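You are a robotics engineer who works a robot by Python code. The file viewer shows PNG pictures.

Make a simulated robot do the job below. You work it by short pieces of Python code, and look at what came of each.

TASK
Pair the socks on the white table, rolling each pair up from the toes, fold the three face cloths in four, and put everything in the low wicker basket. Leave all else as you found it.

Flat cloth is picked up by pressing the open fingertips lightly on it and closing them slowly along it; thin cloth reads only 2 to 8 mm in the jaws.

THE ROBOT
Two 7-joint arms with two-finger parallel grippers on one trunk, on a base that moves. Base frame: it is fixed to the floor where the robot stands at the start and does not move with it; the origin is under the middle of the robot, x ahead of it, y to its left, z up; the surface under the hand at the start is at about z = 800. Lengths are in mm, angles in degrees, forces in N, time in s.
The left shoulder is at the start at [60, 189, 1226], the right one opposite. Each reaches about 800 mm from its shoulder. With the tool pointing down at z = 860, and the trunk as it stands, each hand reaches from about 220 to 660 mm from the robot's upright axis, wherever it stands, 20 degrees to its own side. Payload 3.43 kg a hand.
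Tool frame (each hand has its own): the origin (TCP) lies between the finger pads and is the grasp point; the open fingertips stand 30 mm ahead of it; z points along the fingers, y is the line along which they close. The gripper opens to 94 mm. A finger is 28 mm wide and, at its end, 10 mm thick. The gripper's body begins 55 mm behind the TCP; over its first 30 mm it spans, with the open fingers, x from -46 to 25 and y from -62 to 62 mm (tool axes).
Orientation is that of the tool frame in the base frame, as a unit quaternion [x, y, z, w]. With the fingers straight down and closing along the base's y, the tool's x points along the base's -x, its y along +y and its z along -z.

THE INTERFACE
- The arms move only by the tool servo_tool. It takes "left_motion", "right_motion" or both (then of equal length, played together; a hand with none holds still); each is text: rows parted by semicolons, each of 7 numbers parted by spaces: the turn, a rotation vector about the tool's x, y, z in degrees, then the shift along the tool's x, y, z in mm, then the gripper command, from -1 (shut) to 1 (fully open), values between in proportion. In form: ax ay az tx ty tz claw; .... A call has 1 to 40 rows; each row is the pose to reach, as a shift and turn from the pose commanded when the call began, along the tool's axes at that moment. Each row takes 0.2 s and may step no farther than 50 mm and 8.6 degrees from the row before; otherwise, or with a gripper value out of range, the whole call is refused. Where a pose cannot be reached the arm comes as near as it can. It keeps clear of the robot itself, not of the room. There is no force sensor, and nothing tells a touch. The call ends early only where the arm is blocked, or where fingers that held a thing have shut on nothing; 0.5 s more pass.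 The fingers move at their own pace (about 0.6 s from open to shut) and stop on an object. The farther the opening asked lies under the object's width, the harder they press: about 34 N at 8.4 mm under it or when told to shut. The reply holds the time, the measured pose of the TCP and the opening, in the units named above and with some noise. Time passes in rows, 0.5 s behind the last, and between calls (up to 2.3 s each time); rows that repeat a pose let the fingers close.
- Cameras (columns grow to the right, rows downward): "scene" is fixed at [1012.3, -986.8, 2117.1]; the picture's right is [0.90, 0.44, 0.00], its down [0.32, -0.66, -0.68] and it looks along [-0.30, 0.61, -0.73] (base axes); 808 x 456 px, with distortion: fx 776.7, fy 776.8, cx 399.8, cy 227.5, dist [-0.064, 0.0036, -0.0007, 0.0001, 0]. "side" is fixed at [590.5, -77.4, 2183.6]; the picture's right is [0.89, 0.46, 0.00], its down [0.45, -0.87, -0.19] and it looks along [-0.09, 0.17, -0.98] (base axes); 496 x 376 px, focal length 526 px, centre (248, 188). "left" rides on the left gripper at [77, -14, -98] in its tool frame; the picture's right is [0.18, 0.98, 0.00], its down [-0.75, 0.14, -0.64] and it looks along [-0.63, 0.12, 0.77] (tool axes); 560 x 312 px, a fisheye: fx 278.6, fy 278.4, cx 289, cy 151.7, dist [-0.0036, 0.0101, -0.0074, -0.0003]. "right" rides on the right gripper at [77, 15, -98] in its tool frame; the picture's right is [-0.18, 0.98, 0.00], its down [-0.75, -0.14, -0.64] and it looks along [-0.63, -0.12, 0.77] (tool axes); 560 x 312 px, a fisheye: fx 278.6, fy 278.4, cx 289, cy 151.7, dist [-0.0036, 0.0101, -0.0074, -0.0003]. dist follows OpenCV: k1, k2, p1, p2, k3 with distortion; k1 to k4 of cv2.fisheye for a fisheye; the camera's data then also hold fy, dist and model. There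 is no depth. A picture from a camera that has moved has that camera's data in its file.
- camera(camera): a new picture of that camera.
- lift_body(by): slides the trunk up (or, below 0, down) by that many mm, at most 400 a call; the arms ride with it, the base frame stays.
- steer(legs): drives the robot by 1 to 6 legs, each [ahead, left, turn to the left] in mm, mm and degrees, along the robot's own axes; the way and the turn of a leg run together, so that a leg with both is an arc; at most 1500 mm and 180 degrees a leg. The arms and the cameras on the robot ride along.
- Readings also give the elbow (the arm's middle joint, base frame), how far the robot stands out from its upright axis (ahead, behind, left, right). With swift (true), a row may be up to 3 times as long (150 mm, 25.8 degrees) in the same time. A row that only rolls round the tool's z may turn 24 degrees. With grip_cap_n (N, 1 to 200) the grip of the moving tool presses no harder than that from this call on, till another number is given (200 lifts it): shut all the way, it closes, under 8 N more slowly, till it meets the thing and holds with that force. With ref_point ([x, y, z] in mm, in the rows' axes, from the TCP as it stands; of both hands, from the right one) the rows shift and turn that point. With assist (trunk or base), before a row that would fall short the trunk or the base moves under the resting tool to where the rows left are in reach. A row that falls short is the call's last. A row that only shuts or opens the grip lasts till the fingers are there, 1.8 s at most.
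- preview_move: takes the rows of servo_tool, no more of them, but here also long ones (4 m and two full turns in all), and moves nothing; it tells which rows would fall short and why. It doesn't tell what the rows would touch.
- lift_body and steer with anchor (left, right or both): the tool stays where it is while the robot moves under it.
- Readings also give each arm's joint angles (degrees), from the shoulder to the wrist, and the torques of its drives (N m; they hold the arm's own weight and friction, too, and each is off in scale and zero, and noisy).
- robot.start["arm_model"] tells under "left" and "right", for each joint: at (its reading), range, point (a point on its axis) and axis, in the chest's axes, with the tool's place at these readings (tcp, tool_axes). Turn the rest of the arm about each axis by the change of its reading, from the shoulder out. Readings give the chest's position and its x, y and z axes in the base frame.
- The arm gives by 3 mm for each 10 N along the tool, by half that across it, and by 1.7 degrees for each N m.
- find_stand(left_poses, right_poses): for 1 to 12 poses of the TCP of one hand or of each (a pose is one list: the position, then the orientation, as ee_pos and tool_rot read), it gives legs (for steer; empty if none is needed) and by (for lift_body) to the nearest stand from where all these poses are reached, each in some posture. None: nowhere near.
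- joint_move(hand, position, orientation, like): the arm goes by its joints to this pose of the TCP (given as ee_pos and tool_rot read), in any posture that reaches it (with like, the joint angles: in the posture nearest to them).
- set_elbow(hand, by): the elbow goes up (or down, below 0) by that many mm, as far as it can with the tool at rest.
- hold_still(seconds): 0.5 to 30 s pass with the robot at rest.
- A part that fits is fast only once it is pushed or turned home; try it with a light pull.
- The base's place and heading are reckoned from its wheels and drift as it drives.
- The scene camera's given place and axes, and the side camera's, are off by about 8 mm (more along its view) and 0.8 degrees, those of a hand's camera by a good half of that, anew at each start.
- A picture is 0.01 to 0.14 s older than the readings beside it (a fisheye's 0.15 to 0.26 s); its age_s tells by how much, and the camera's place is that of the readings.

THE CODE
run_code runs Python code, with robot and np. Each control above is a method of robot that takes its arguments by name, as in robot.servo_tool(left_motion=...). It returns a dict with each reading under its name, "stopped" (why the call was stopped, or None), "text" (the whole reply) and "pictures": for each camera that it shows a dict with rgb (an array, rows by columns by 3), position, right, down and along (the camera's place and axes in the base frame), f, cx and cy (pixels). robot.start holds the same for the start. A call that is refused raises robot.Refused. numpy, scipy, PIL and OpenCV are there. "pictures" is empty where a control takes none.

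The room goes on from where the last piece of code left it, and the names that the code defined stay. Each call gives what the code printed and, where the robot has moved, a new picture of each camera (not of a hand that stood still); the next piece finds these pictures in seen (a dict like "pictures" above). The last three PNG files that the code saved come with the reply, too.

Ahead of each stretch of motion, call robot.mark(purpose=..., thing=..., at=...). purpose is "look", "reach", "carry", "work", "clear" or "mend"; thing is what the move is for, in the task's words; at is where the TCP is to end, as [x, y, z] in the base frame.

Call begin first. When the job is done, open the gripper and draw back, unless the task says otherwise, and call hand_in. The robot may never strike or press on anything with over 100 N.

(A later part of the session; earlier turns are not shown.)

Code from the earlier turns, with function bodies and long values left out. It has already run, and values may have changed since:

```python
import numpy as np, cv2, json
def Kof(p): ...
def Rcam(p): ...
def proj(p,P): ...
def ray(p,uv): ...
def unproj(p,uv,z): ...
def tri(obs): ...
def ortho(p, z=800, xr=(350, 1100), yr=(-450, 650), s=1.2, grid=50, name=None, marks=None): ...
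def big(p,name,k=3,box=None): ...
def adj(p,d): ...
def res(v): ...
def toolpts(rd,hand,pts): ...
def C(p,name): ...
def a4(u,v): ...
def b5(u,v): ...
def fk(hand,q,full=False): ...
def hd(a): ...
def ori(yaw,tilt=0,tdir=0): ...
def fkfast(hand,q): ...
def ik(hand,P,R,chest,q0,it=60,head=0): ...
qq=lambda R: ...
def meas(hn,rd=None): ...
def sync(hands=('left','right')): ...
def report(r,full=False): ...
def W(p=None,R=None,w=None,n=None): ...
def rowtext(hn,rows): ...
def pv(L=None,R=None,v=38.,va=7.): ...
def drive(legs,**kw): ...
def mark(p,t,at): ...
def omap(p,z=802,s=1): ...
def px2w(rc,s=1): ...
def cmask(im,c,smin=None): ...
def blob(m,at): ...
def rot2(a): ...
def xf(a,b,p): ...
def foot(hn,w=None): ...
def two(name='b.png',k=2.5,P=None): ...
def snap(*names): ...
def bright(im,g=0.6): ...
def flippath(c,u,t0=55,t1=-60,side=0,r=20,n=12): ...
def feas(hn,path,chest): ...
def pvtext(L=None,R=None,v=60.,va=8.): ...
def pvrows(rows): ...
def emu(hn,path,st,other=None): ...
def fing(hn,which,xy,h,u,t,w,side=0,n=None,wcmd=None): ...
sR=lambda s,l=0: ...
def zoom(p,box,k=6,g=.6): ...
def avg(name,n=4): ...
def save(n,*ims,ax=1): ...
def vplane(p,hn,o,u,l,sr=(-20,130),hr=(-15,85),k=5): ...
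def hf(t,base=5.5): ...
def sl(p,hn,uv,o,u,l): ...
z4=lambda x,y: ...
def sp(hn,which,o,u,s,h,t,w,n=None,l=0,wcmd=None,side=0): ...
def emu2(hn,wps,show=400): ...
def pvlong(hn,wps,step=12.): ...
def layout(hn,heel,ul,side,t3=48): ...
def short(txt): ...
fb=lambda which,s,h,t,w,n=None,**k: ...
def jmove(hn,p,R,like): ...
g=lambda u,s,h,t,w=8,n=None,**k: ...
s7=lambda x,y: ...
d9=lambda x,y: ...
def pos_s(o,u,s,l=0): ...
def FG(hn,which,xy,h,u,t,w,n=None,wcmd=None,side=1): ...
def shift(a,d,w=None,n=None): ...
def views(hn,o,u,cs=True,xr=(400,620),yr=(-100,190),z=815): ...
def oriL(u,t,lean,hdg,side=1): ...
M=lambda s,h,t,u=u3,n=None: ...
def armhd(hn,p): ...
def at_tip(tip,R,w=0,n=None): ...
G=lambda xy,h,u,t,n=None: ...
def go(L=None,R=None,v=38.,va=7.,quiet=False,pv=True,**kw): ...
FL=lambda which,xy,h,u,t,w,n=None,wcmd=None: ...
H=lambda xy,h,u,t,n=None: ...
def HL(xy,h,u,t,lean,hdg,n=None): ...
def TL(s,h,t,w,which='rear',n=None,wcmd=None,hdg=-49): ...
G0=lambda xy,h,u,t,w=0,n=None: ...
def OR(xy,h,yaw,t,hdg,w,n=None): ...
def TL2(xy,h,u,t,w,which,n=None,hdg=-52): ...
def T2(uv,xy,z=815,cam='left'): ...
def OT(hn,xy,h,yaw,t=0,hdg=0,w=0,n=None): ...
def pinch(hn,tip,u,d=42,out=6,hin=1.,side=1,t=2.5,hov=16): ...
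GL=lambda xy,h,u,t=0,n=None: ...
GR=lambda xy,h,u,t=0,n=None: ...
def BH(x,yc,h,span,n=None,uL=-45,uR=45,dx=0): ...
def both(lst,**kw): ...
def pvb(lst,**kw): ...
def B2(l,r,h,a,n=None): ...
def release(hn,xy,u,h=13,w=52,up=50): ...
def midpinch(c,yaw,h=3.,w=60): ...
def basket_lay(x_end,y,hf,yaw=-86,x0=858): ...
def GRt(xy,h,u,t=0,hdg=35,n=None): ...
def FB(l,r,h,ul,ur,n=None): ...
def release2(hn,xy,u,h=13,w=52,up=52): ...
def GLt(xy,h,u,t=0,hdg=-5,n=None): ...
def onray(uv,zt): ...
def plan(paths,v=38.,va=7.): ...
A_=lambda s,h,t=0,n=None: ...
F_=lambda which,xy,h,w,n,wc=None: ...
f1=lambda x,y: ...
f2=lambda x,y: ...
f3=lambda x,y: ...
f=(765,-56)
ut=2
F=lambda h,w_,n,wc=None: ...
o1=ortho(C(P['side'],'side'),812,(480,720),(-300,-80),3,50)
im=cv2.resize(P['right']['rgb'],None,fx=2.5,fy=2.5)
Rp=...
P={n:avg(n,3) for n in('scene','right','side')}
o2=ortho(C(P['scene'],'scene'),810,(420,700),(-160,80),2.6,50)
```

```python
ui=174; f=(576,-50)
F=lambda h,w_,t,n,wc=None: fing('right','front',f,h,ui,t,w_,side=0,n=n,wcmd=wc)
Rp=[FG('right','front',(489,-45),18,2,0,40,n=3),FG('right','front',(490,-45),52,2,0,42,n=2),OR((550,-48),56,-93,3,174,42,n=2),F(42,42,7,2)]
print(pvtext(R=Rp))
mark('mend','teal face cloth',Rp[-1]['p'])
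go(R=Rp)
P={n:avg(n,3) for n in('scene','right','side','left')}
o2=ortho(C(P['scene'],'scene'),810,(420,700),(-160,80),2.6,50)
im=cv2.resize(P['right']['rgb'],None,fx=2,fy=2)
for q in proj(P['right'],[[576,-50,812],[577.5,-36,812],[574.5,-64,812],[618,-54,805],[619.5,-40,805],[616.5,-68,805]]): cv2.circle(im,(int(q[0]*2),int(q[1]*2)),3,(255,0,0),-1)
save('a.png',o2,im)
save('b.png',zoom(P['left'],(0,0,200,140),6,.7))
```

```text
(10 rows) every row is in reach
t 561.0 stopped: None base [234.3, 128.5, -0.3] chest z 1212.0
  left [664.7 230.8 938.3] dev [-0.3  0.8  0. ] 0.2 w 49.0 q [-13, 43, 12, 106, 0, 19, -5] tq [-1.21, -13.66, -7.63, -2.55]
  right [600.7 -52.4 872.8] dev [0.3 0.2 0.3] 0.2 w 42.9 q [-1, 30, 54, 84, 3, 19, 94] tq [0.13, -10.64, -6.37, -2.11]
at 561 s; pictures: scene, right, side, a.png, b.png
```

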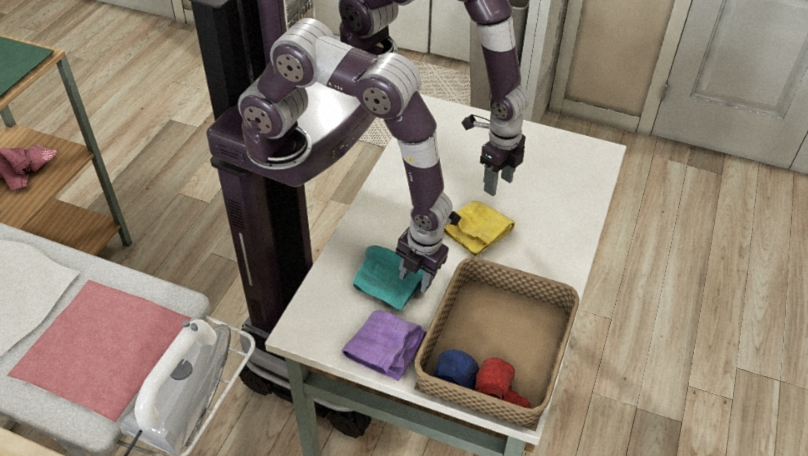

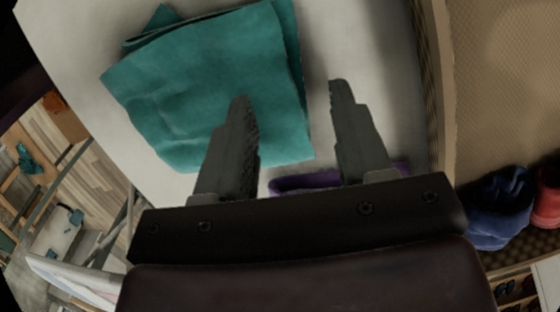

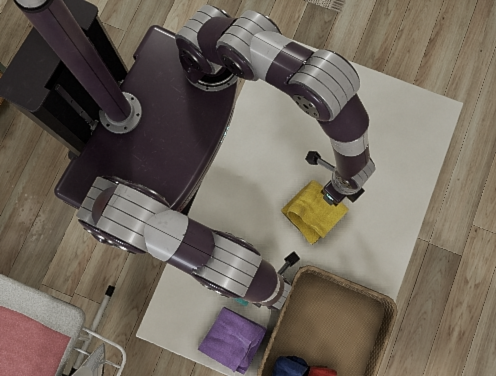

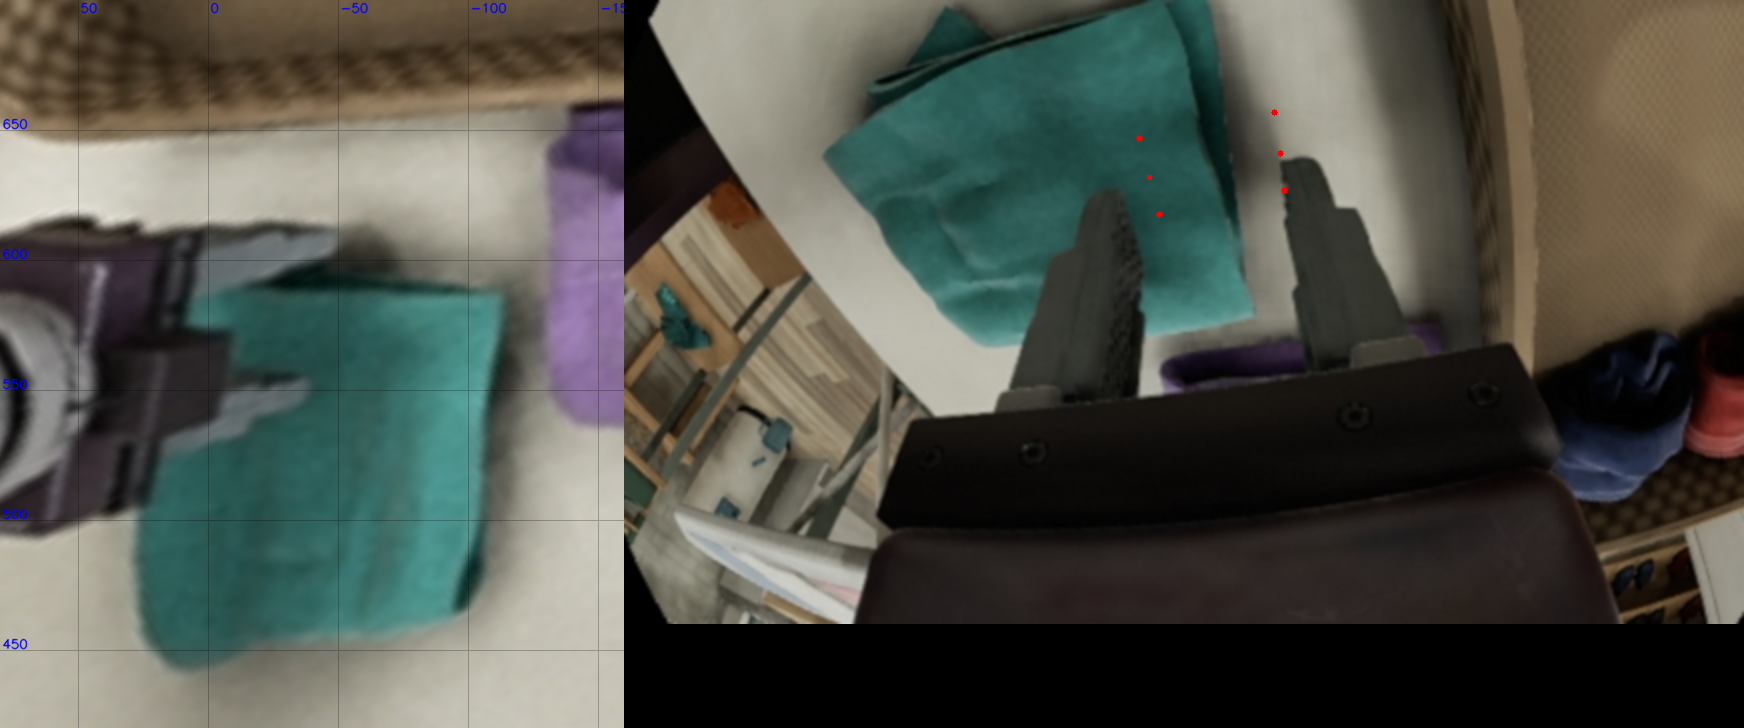

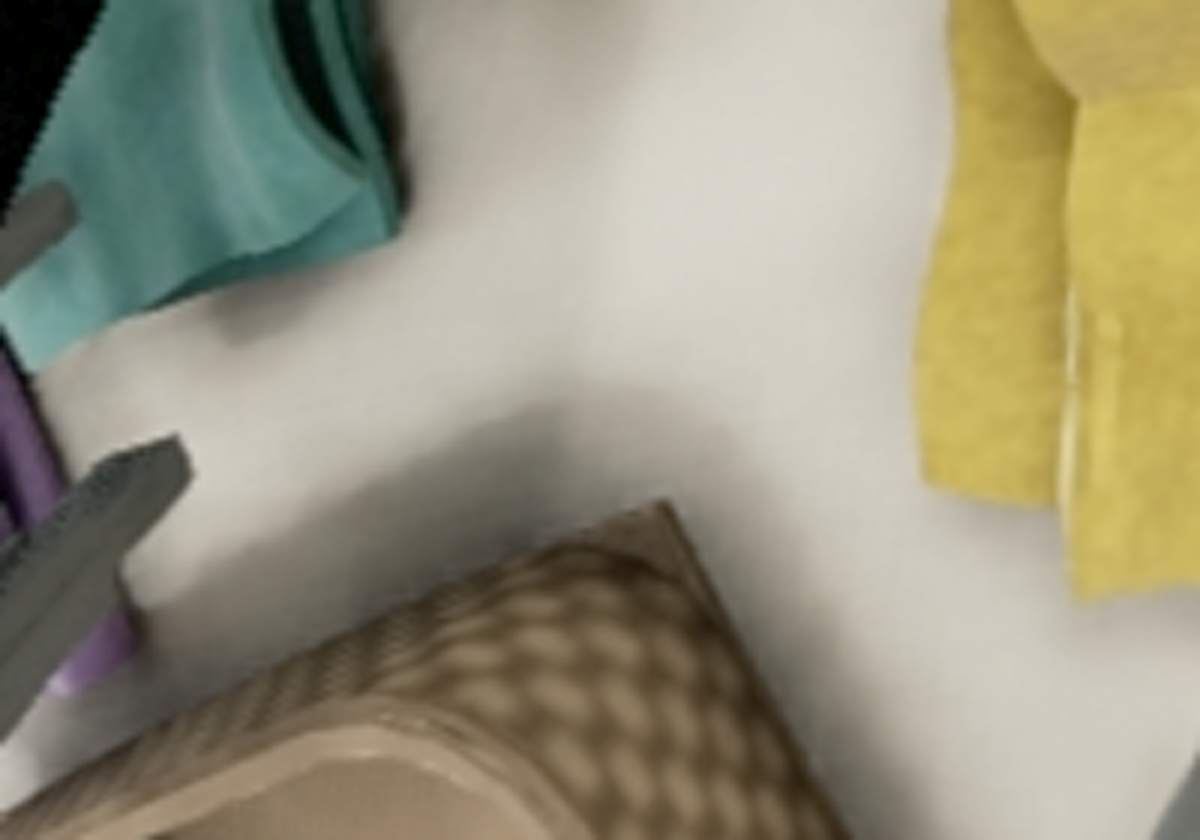

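```python
f=(572,-50)
Rp=[F(22,39,11,2),F(10,39,11,2),F(10,26,11,3),F(10.3,12,11,3),F(10.5,6,11,2,0),F(10.5,6,11,2,0)]
print(pvtext(R=Rp))
mark('mend','teal face cloth',Rp[-1]['p'])
go(R=Rp,grip_cap_n=13)
P={n:avg(n,2) for n in('scene','right','left')}
save('a.png',zoom(P['scene'],(340,230,450,320),7,.7),zoom(P['left'],(0,0,120,100),6,.7),zoom(P['right'],(200,0,380,140),4,.7))
print(robot.camera(camera='right').get('right_width'))
```

```text
(14 rows) every row is in reach
t 563.9 stopped: None base [234.3, 128.5, -0.3] chest z 1212.0
  left [665.3 231.  938. ] dev [ 0.3  1.  -0.3] 0.1 w 49.0 q [-13, 44, 12, 106, 0, 19, -5] tq [-1.51, -14.24, -7.12, -2.01]
  right [582.  -50.7 843.3] dev [1.4 0.2 0.6] 0.3 w 7.0 q [-1, 36, 54, 82, 3, 20, 94] tq [0.79, -10.26, -5.69, -1.16]
None
at 564 s; pictures: scene, right, side
```

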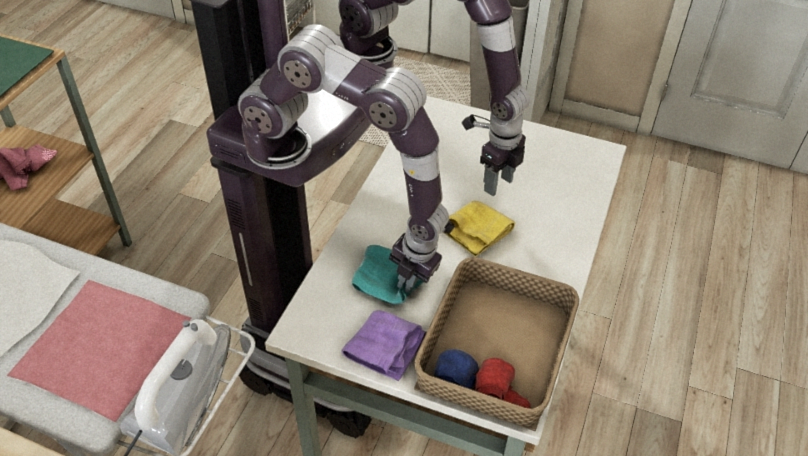

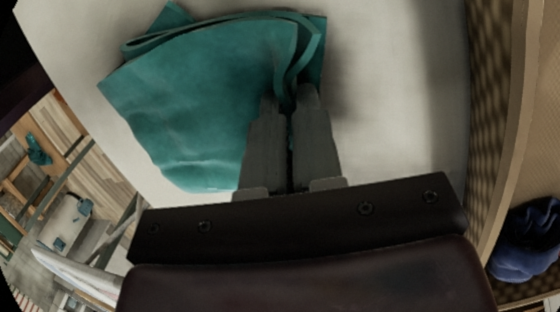

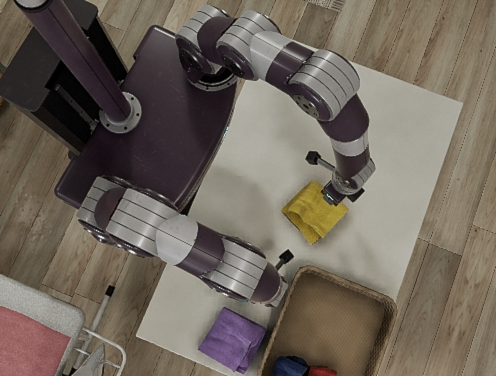

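```python
Rp=[OR((574,-50),42,-95,9,174,0,n=2),OR((578,-52),125,-93,3,174,0,n=3),OR((595,-55),230,-90,2,0,0,n=3),OR((640,-57),298,-88,12,0,0,n=3),OR((720,-58),302,-87,20,0,0,n=3),OR((768,-58),294,-87,22,0,0,n=2)]
print(pvtext(R=Rp,va=8.4))
mark('mend','teal face cloth',Rp[-1]['p'])
go(R=Rp,va=8.4)
P={n:avg(n,2) for n in('scene','right','left')}
save('a.png',zoom(P['scene'],(420,180,600,370),4.5,.7),zoom(P['left'],(0,100,200,312),4,.7))
```

```text
(16 rows) every row is in reach
t 567.7 stopped: None base [234.3, 128.5, -0.3] chest z 1212.2
  left [664.8 230.8 938.4] dev [-0.2  0.8  0.1] 0.2 w 49.0 q [-13, 41, 16, 103, 0, 19, -5] tq [-1.45, -13.67, -7.33, -2.31]
  right [ 756.9  -57.6 1125.7] dev [0.1 0.4 0.6] 0.2 w 5.5 q [0, 10, 30, 90, 0, 27, 87] tq [0.77, -10.26, -9.15, -5.35]
at 568 s; pictures: scene, right, side, a.png
```

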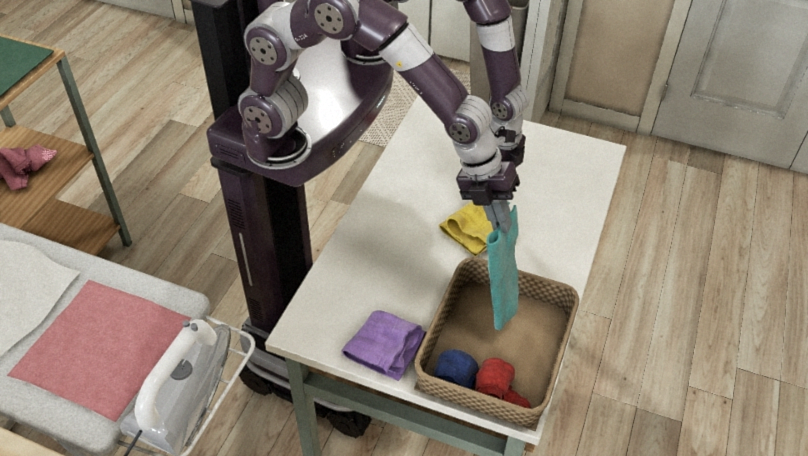

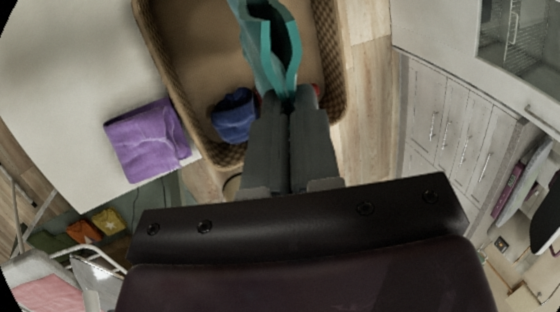

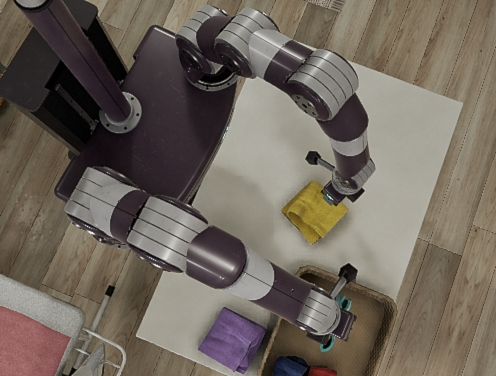

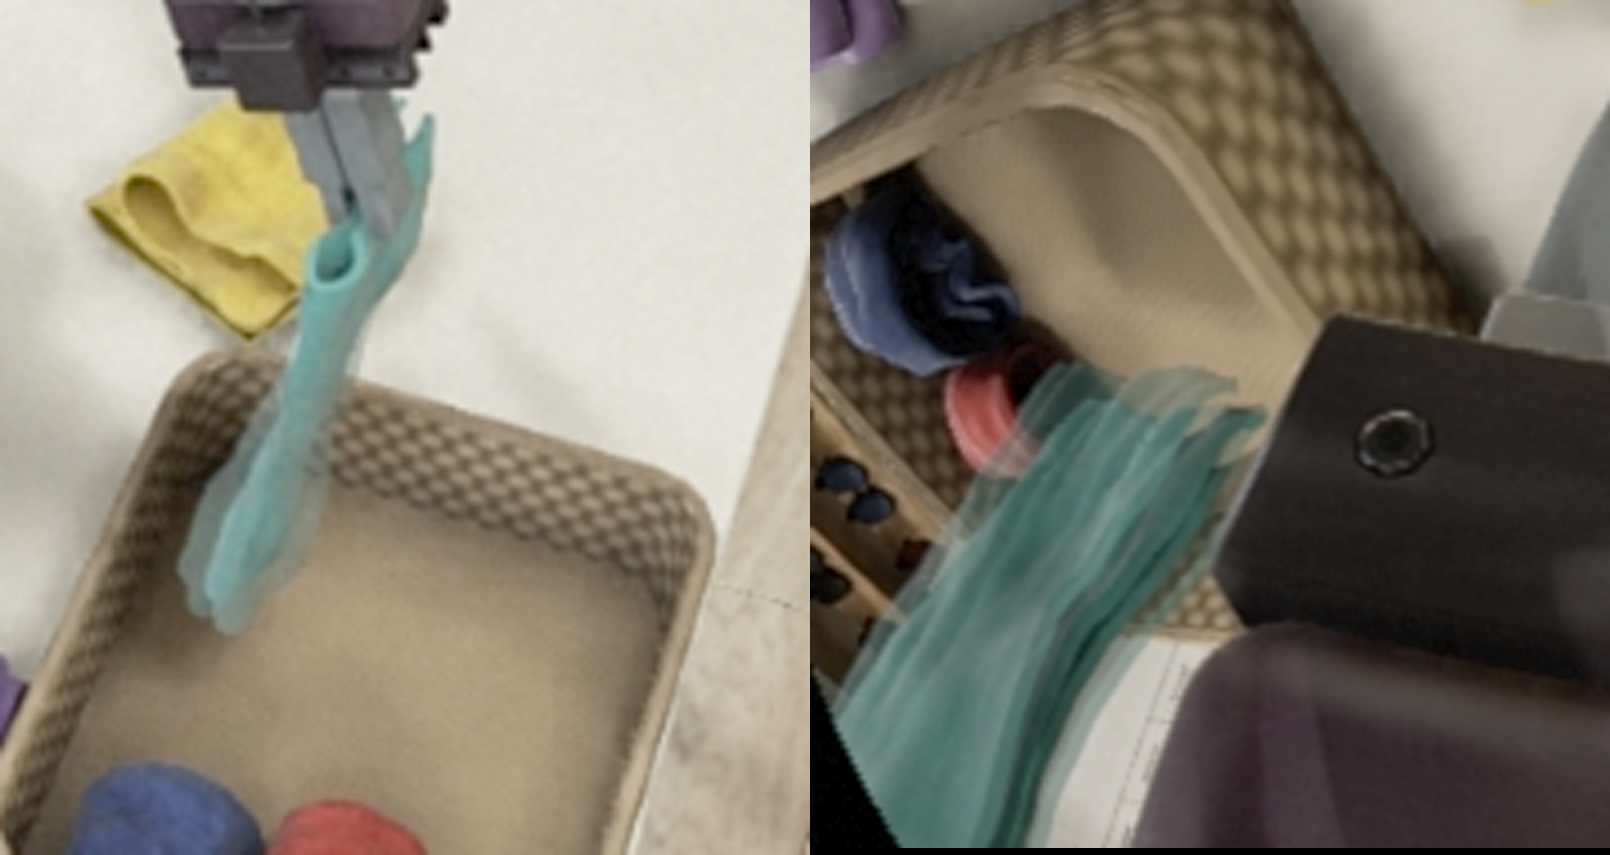

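```python
P={n:avg(n,2) for n in('scene','left')}
save('a.png',zoom(P['scene'],(440,190,580,350),5,.7),zoom(P['left'],(0,150,160,312),5,.7))
A=[OR((690,-61),312,-86,16,0,0,n=3),OR((610,-65),292,-85,9,0,0,n=3),OR((592,-66),250,-85,5,0,0,n=3)]
B=[OR((656,-64),224,-85,7,3,0,n=3),OR((716,-62),180,-85,12,3,0,n=2),OR((766,-60),118,-85,18,3,0,n=3),OR((812,-58),79,-85,23,3,0,n=3),OR((866,-56),73,-85,27,3,0,n=4)]
print(pvtext(R=A+B,va=8.4))
```

```text
(24 rows) every row is in reach
at 572 s; pictures: scene, side, a.png
```

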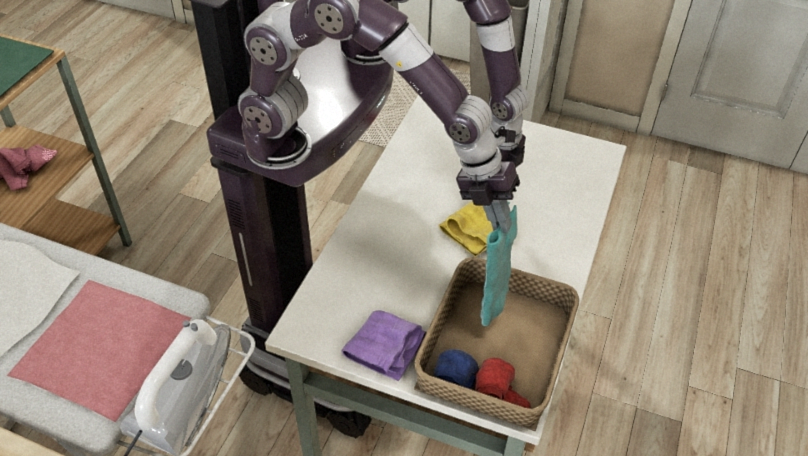

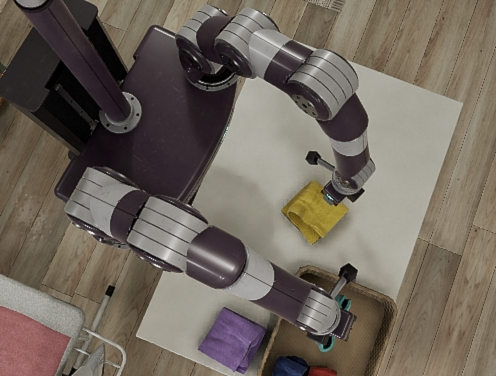

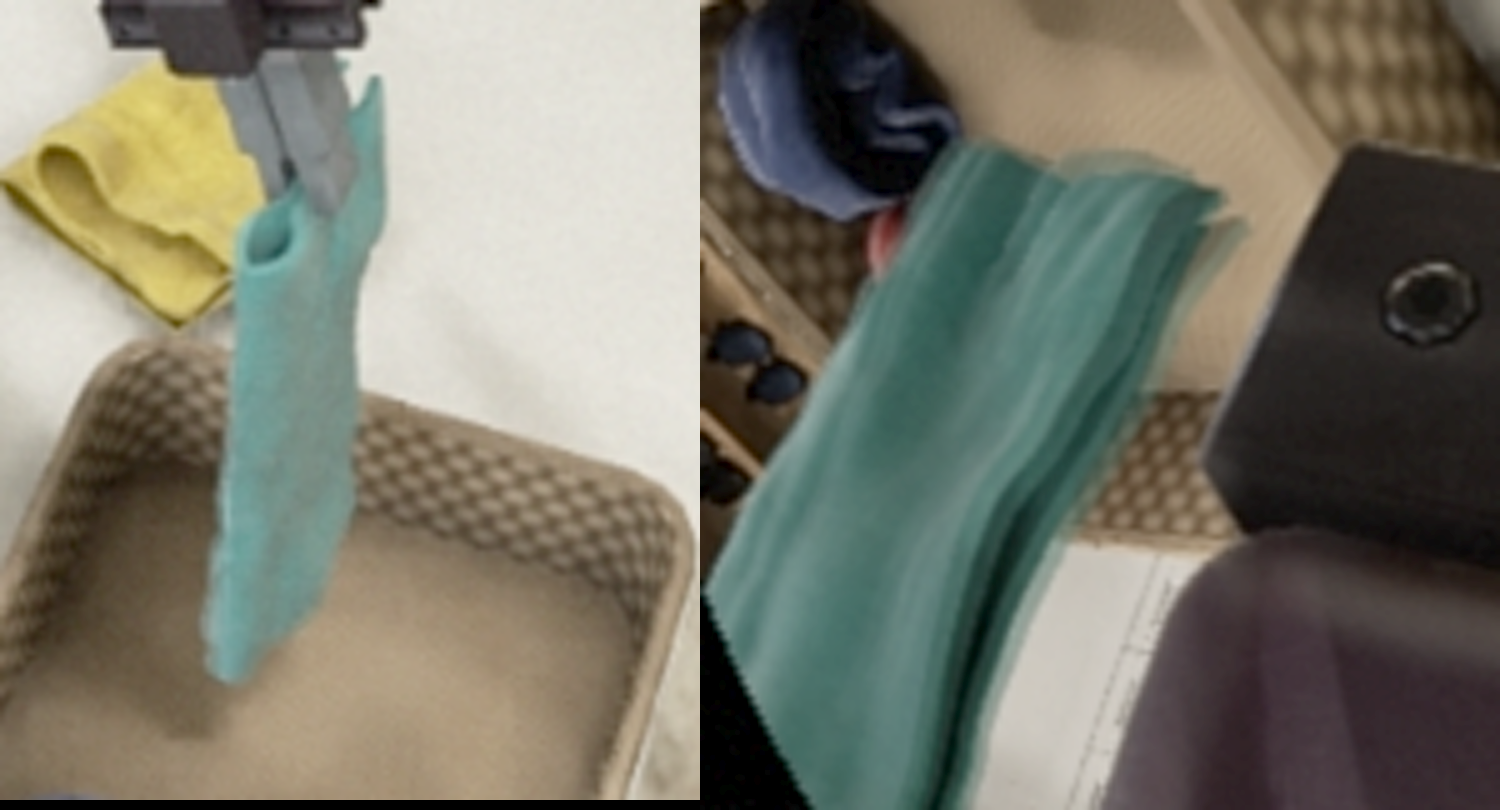

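```python
mark('work','teal face cloth',B[-1]['p'])
go(R=A+B,va=8.4)
P={n:avg(n,3) for n in('scene','left','right','side')}
o2=ortho(C(P['scene'],'scene'),812,(640,930),(-190,70),2.6,50)
save('a.png',o2,zoom(P['left'],(0,110,180,290),4.2,.7))
save('b.png',cv2.resize(bright(P['right']['rgb'],.75),None,fx=2.5,fy=2.5))
```

```text
t 577.0 stopped: None base [234.3, 128.5, -0.3] chest z 1215.2
  left [665.4 230.8 937.9] dev [ 0.4  0.8 -0.4] 0.1 w 49.0 q [-13, 40, 20, 101, 0, 19, -5] tq [-1.52, -14.0, -7.49, -2.17]
  right [853.  -56.1 902.9] dev [ 0.6  0.6 -0.1] 0.2 w 5.2 q [0, 52, 32, 62, 12, 7, 73] tq [0.14, -16.19, -9.06, -4.38]
at 577 s; pictures: scene, right, side, a.png, b.png
```

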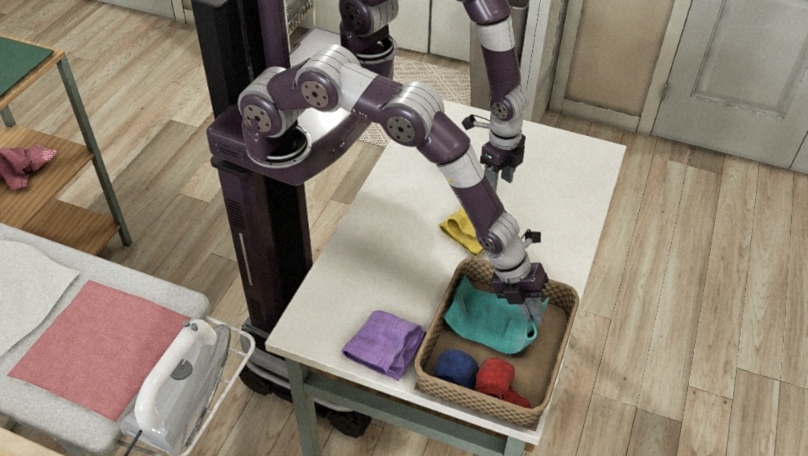

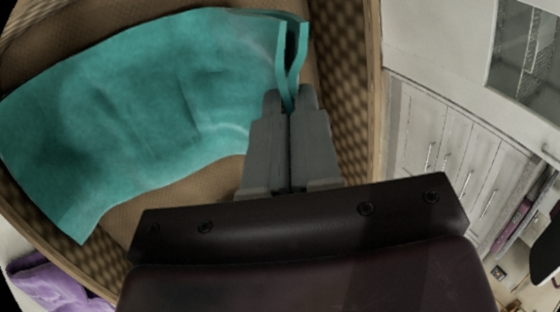

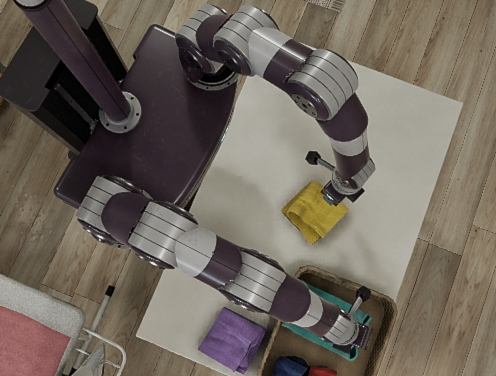

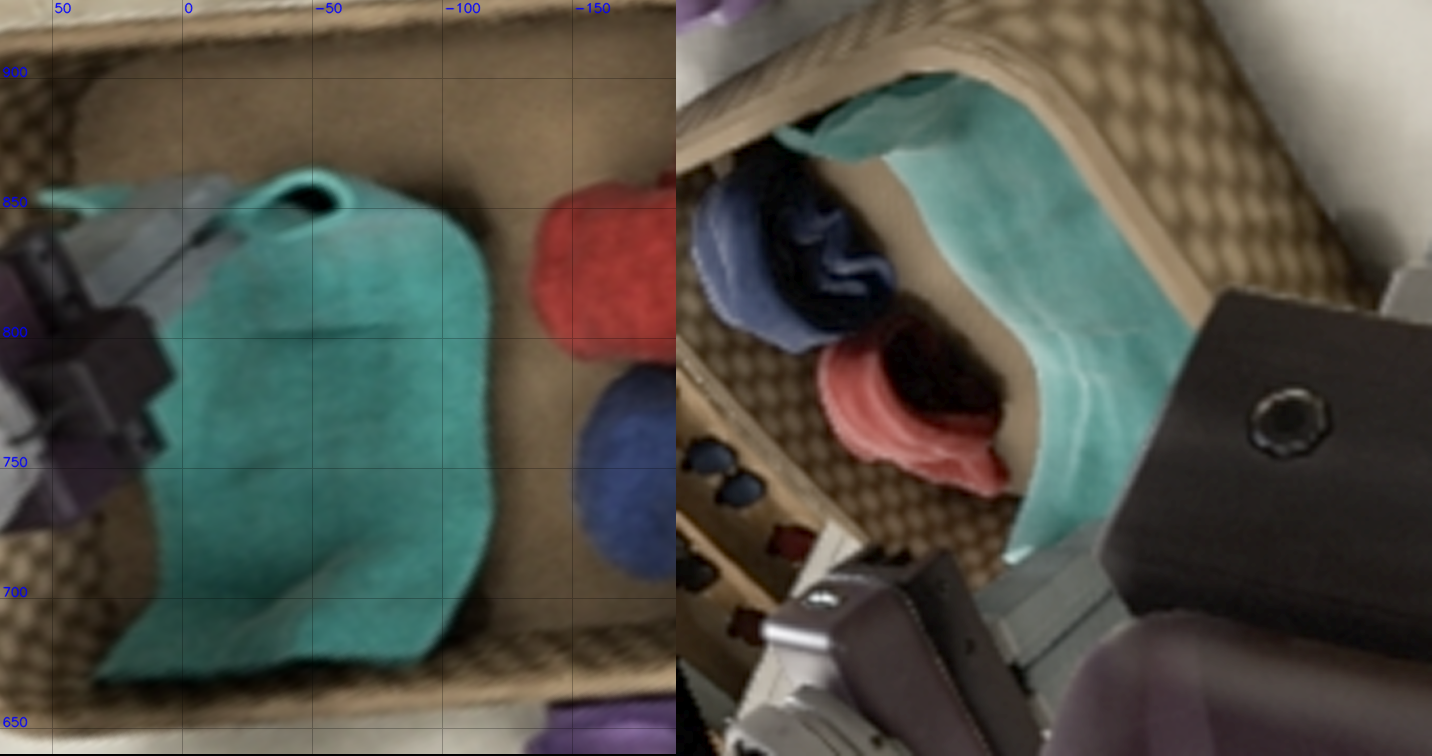

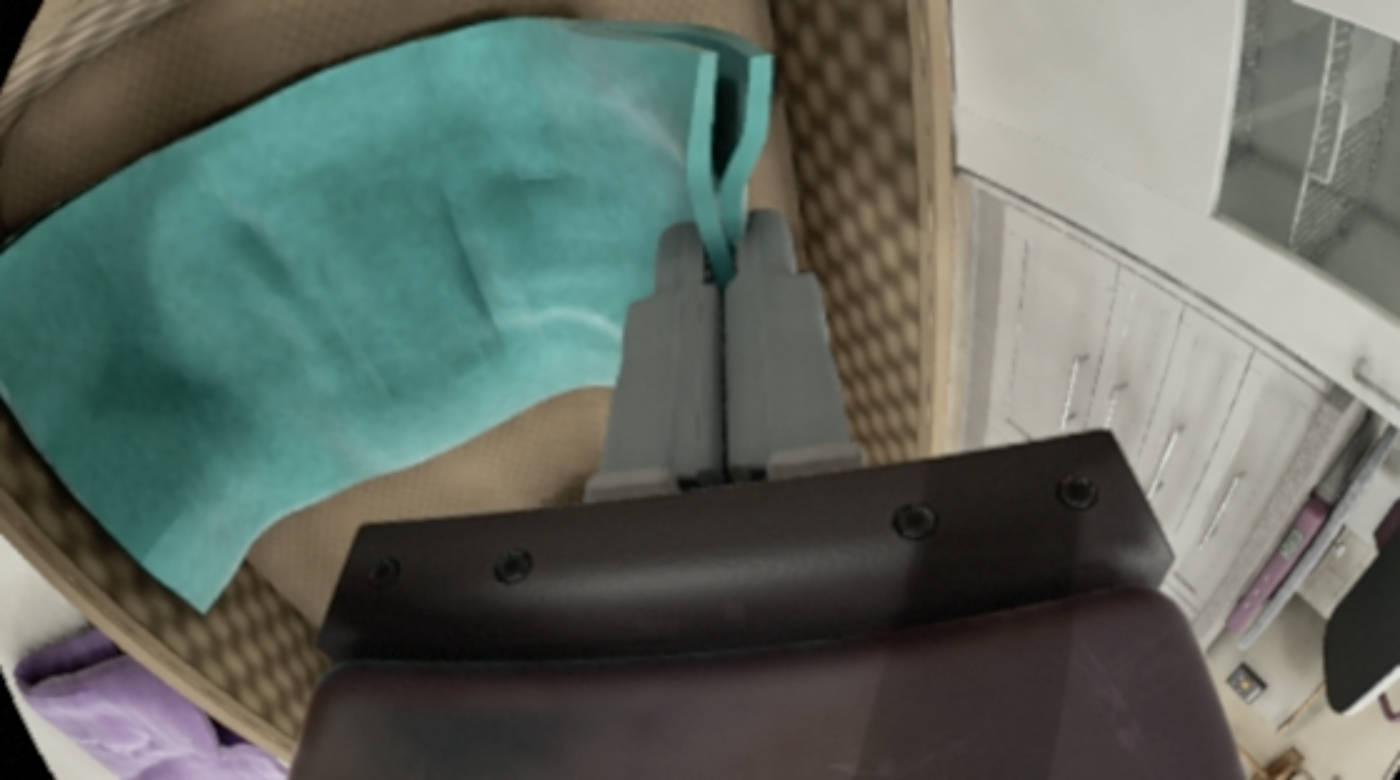

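```python
Rp=[OR((890,-55),88,-85,31,2,0,n=2),OR((902,-54),120,-85,33,2,0,n=3)]
print(pvtext(R=Rp,va=8.4))
mark('work','teal face cloth',Rp[-1]['p'])
go(R=Rp,va=8.4)
P={n:avg(n,3) for n in('scene','left','right','side')}
o2=ortho(C(P['scene'],'scene'),812,(640,930),(-190,70),2.6,50)
o3=ortho(P['right'],814,(640,930),(-190,70),2.6,50)
save('a.png',o2,bright(o3,.8))
save('b.png',zoom(P['left'],(0,110,180,290),4.2,.7),cv2.resize(bright(P['right']['rgb'],.75),None,fx=2,fy=2))
```

```text
(5 rows) every row is in reach
t 578.6 stopped: None base [234.3, 128.5, -0.3] chest z 1215.2
  left [665.1 230.9 938. ] dev [ 0.1  0.9 -0.3] 0.1 w 49.0 q [-13, 40, 20, 101, 0, 19, -5] tq [-1.71, -14.1, -7.67, -2.44]
  right [886.1 -54.6 949. ] dev [ 0.4 -0.   0.5] 0.2 w 5.2 q [0, 50, 29, 62, 12, 6, 74] tq [0.79, -15.82, -9.59, -5.27]
at 579 s; pictures: scene, right, side, a.png, b.png
```

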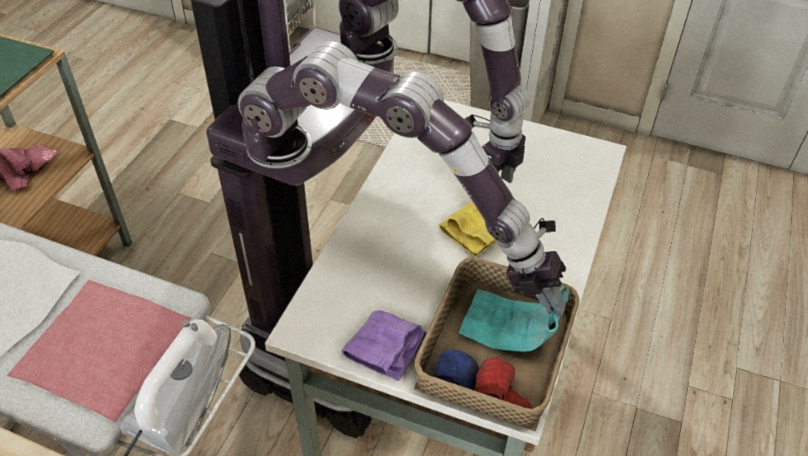

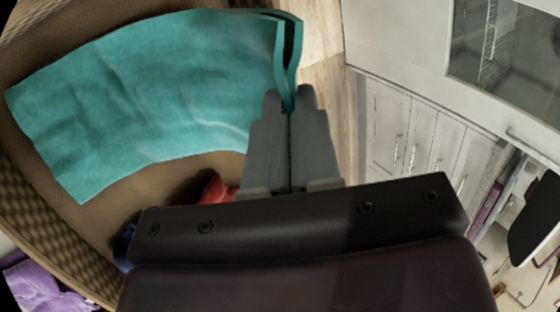

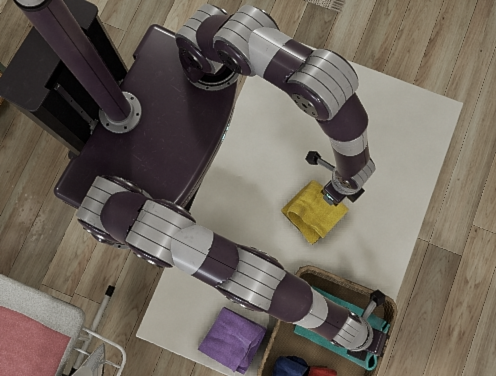

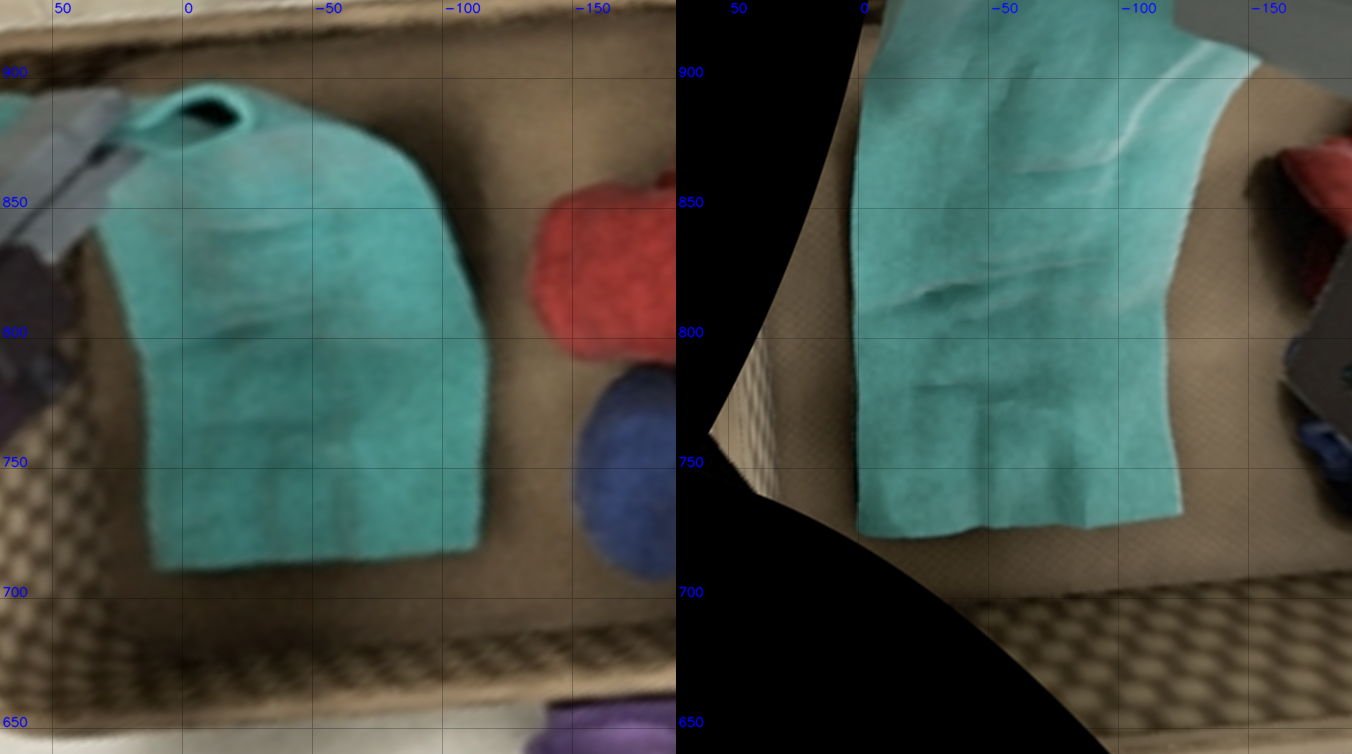

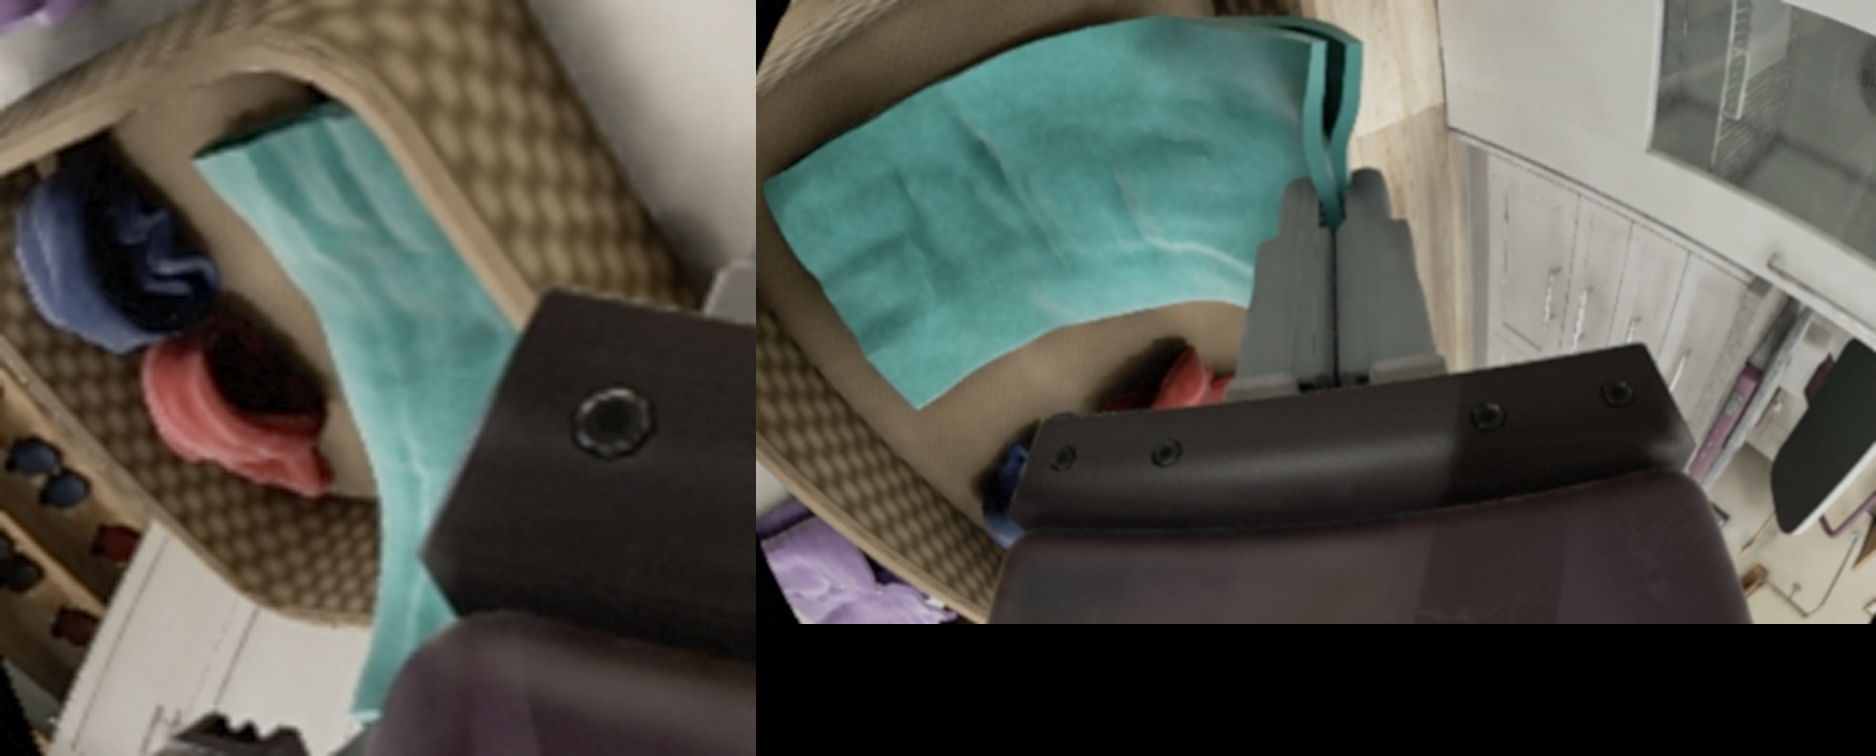

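```python
Rp=[OR((899,-54),137,-85,32,2,0,n=2),OR((876,-55),132,-86,29,2,0,n=2),OR((836,-56),112,-87,23,2,0,n=3),OR((800,-57),78,-87,15,2,0,n=3)]
print(pvtext(R=Rp,va=8.4))
mark('work','teal face cloth',Rp[-1]['p'])
go(R=Rp,va=8.4)
P={n:avg(n,3) for n in('scene','left','right')}
o2=ortho(C(P['scene'],'scene'),812,(640,930),(-190,70),2.6,50)
o3=ortho(P['right'],816,(640,930),(-190,70),2.6,50)
save('a.png',o2,bright(o3,.8))
save('b.png',zoom(P['left'],(0,110,180,290),4.2,.7),cv2.resize(bright(P['right']['rgb'],.75),None,fx=2,fy=2))
```

```text
(10 rows) every row is in reach
t 581.1 stopped: None base [234.3, 128.5, -0.3] chest z 1215.2
  left [665.4 230.8 938. ] dev [ 0.4  0.8 -0.3] 0.1 w 49.0 q [-13, 40, 20, 101, 0, 19, -5] tq [-1.55, -14.27, -7.33, -2.1]
  right [792.8 -56.6 910.2] dev [ 0.6  0.7 -0.1] 0.1 w 5.5 q [0, 48, 29, 74, 3, 15, 84] tq [0.96, -15.07, -8.88, -3.9]
at 581 s; pictures: scene, right, side, a.png, b.png
```

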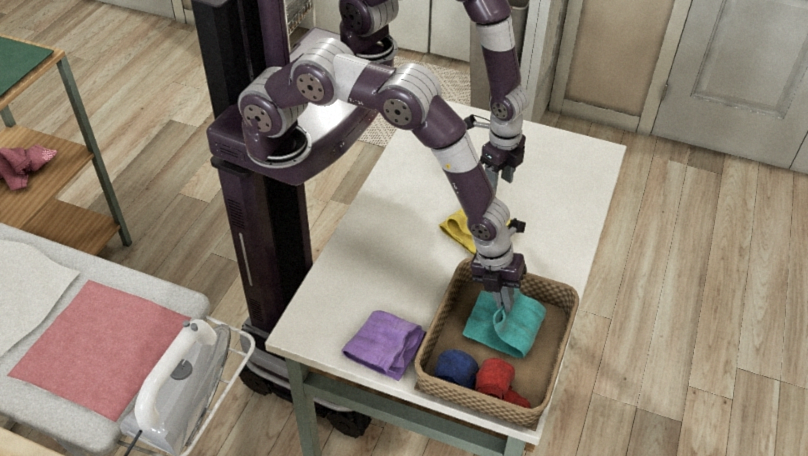

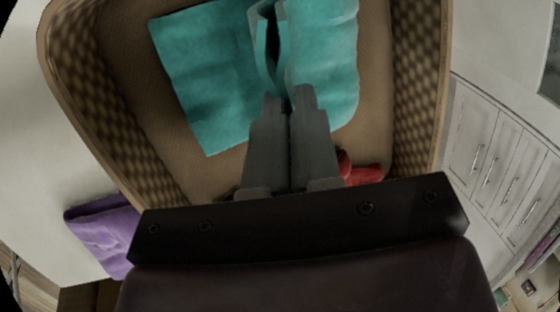

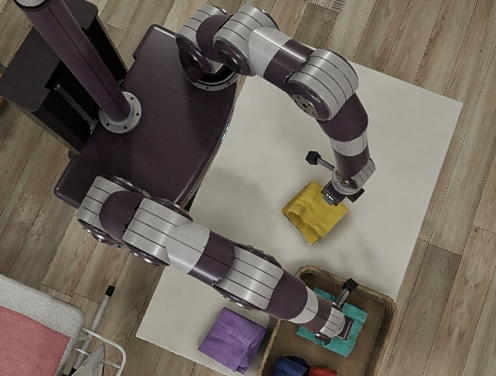

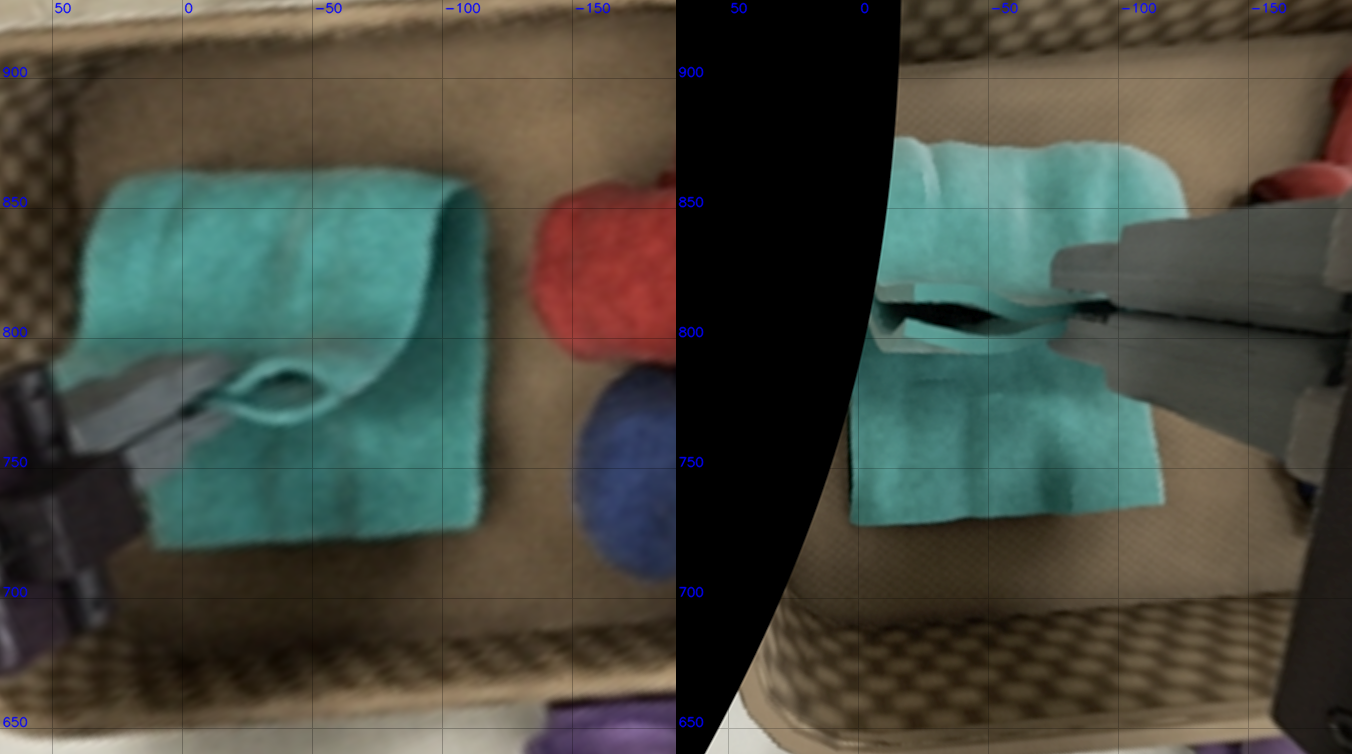

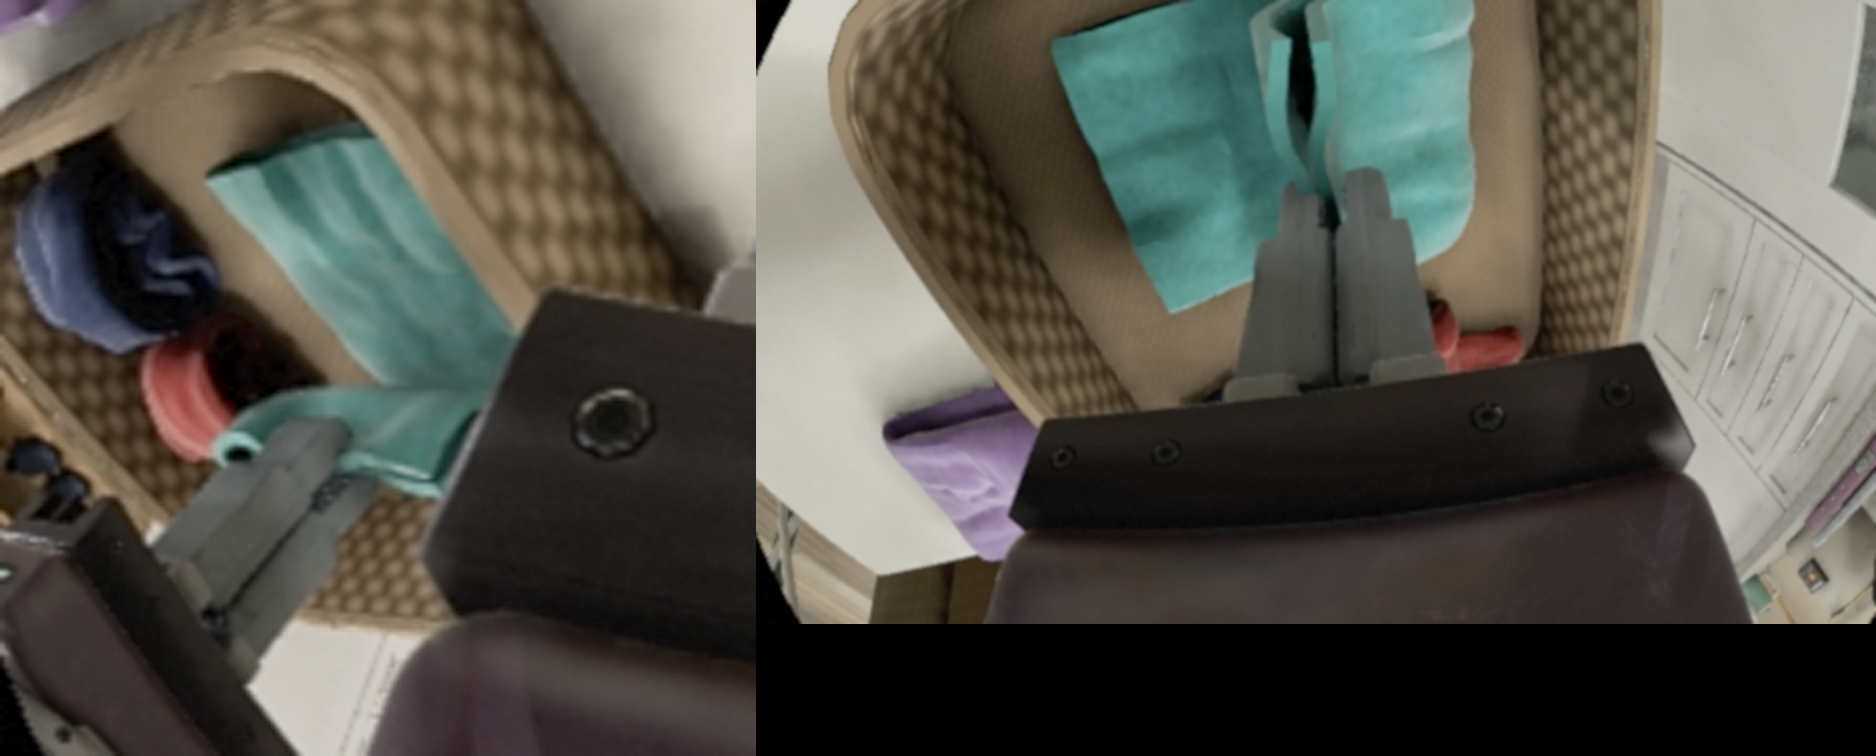

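```python
Rp=[OR((764,-58),48,-86,10,4,0,n=2),OR((742,-59),23,-86,6,4,0,n=3)]
mark('work','teal face cloth',Rp[-1]['p'])
go(R=Rp,va=8.4,quiet=True)
Rp=[FG('right','front',(745,-59),22,4,6,27,n=3),FG('right','front',(742,-59),52,4,5,28,n=2),FG('right','front',(742,-62),92,4,3,34,n=2)]
mark('clear','teal face cloth',Rp[-1]['p'])
go(R=Rp)
P={n:avg(n,3) for n in('scene','left','right')}
o2=ortho(C(P['scene'],'scene'),815,(640,930),(-190,70),2.6,50)
o3=ortho(P['right'],820,(640,930),(-190,70),2.6,50)
save('a.png',o2,bright(o3,.8))
save('b.png',zoom(P['left'],(0,110,180,290),4.2,.7),cv2.resize(bright(P['right']['rgb'],.75),None,fx=2,fy=2))
```

```text
t 584.6 stopped: None base [234.3, 128.5, -0.3] chest z 1215.2
  left [665.1 230.9 938. ] dev [ 0.1  0.9 -0.3] 0.1 w 49.0 q [-13, 40, 20, 101, 0, 19, -5] tq [-1.36, -13.68, -7.52, -2.87]
  right [723.8 -63.1 924.4] dev [0.3 0.2 0. ] 0.2 w 34.2 q [1, 41, 30, 82, 0, 24, 85] tq [0.68, -13.5, -8.54, -3.67]
at 585 s; pictures: scene, right, side, a.png, b.png
```

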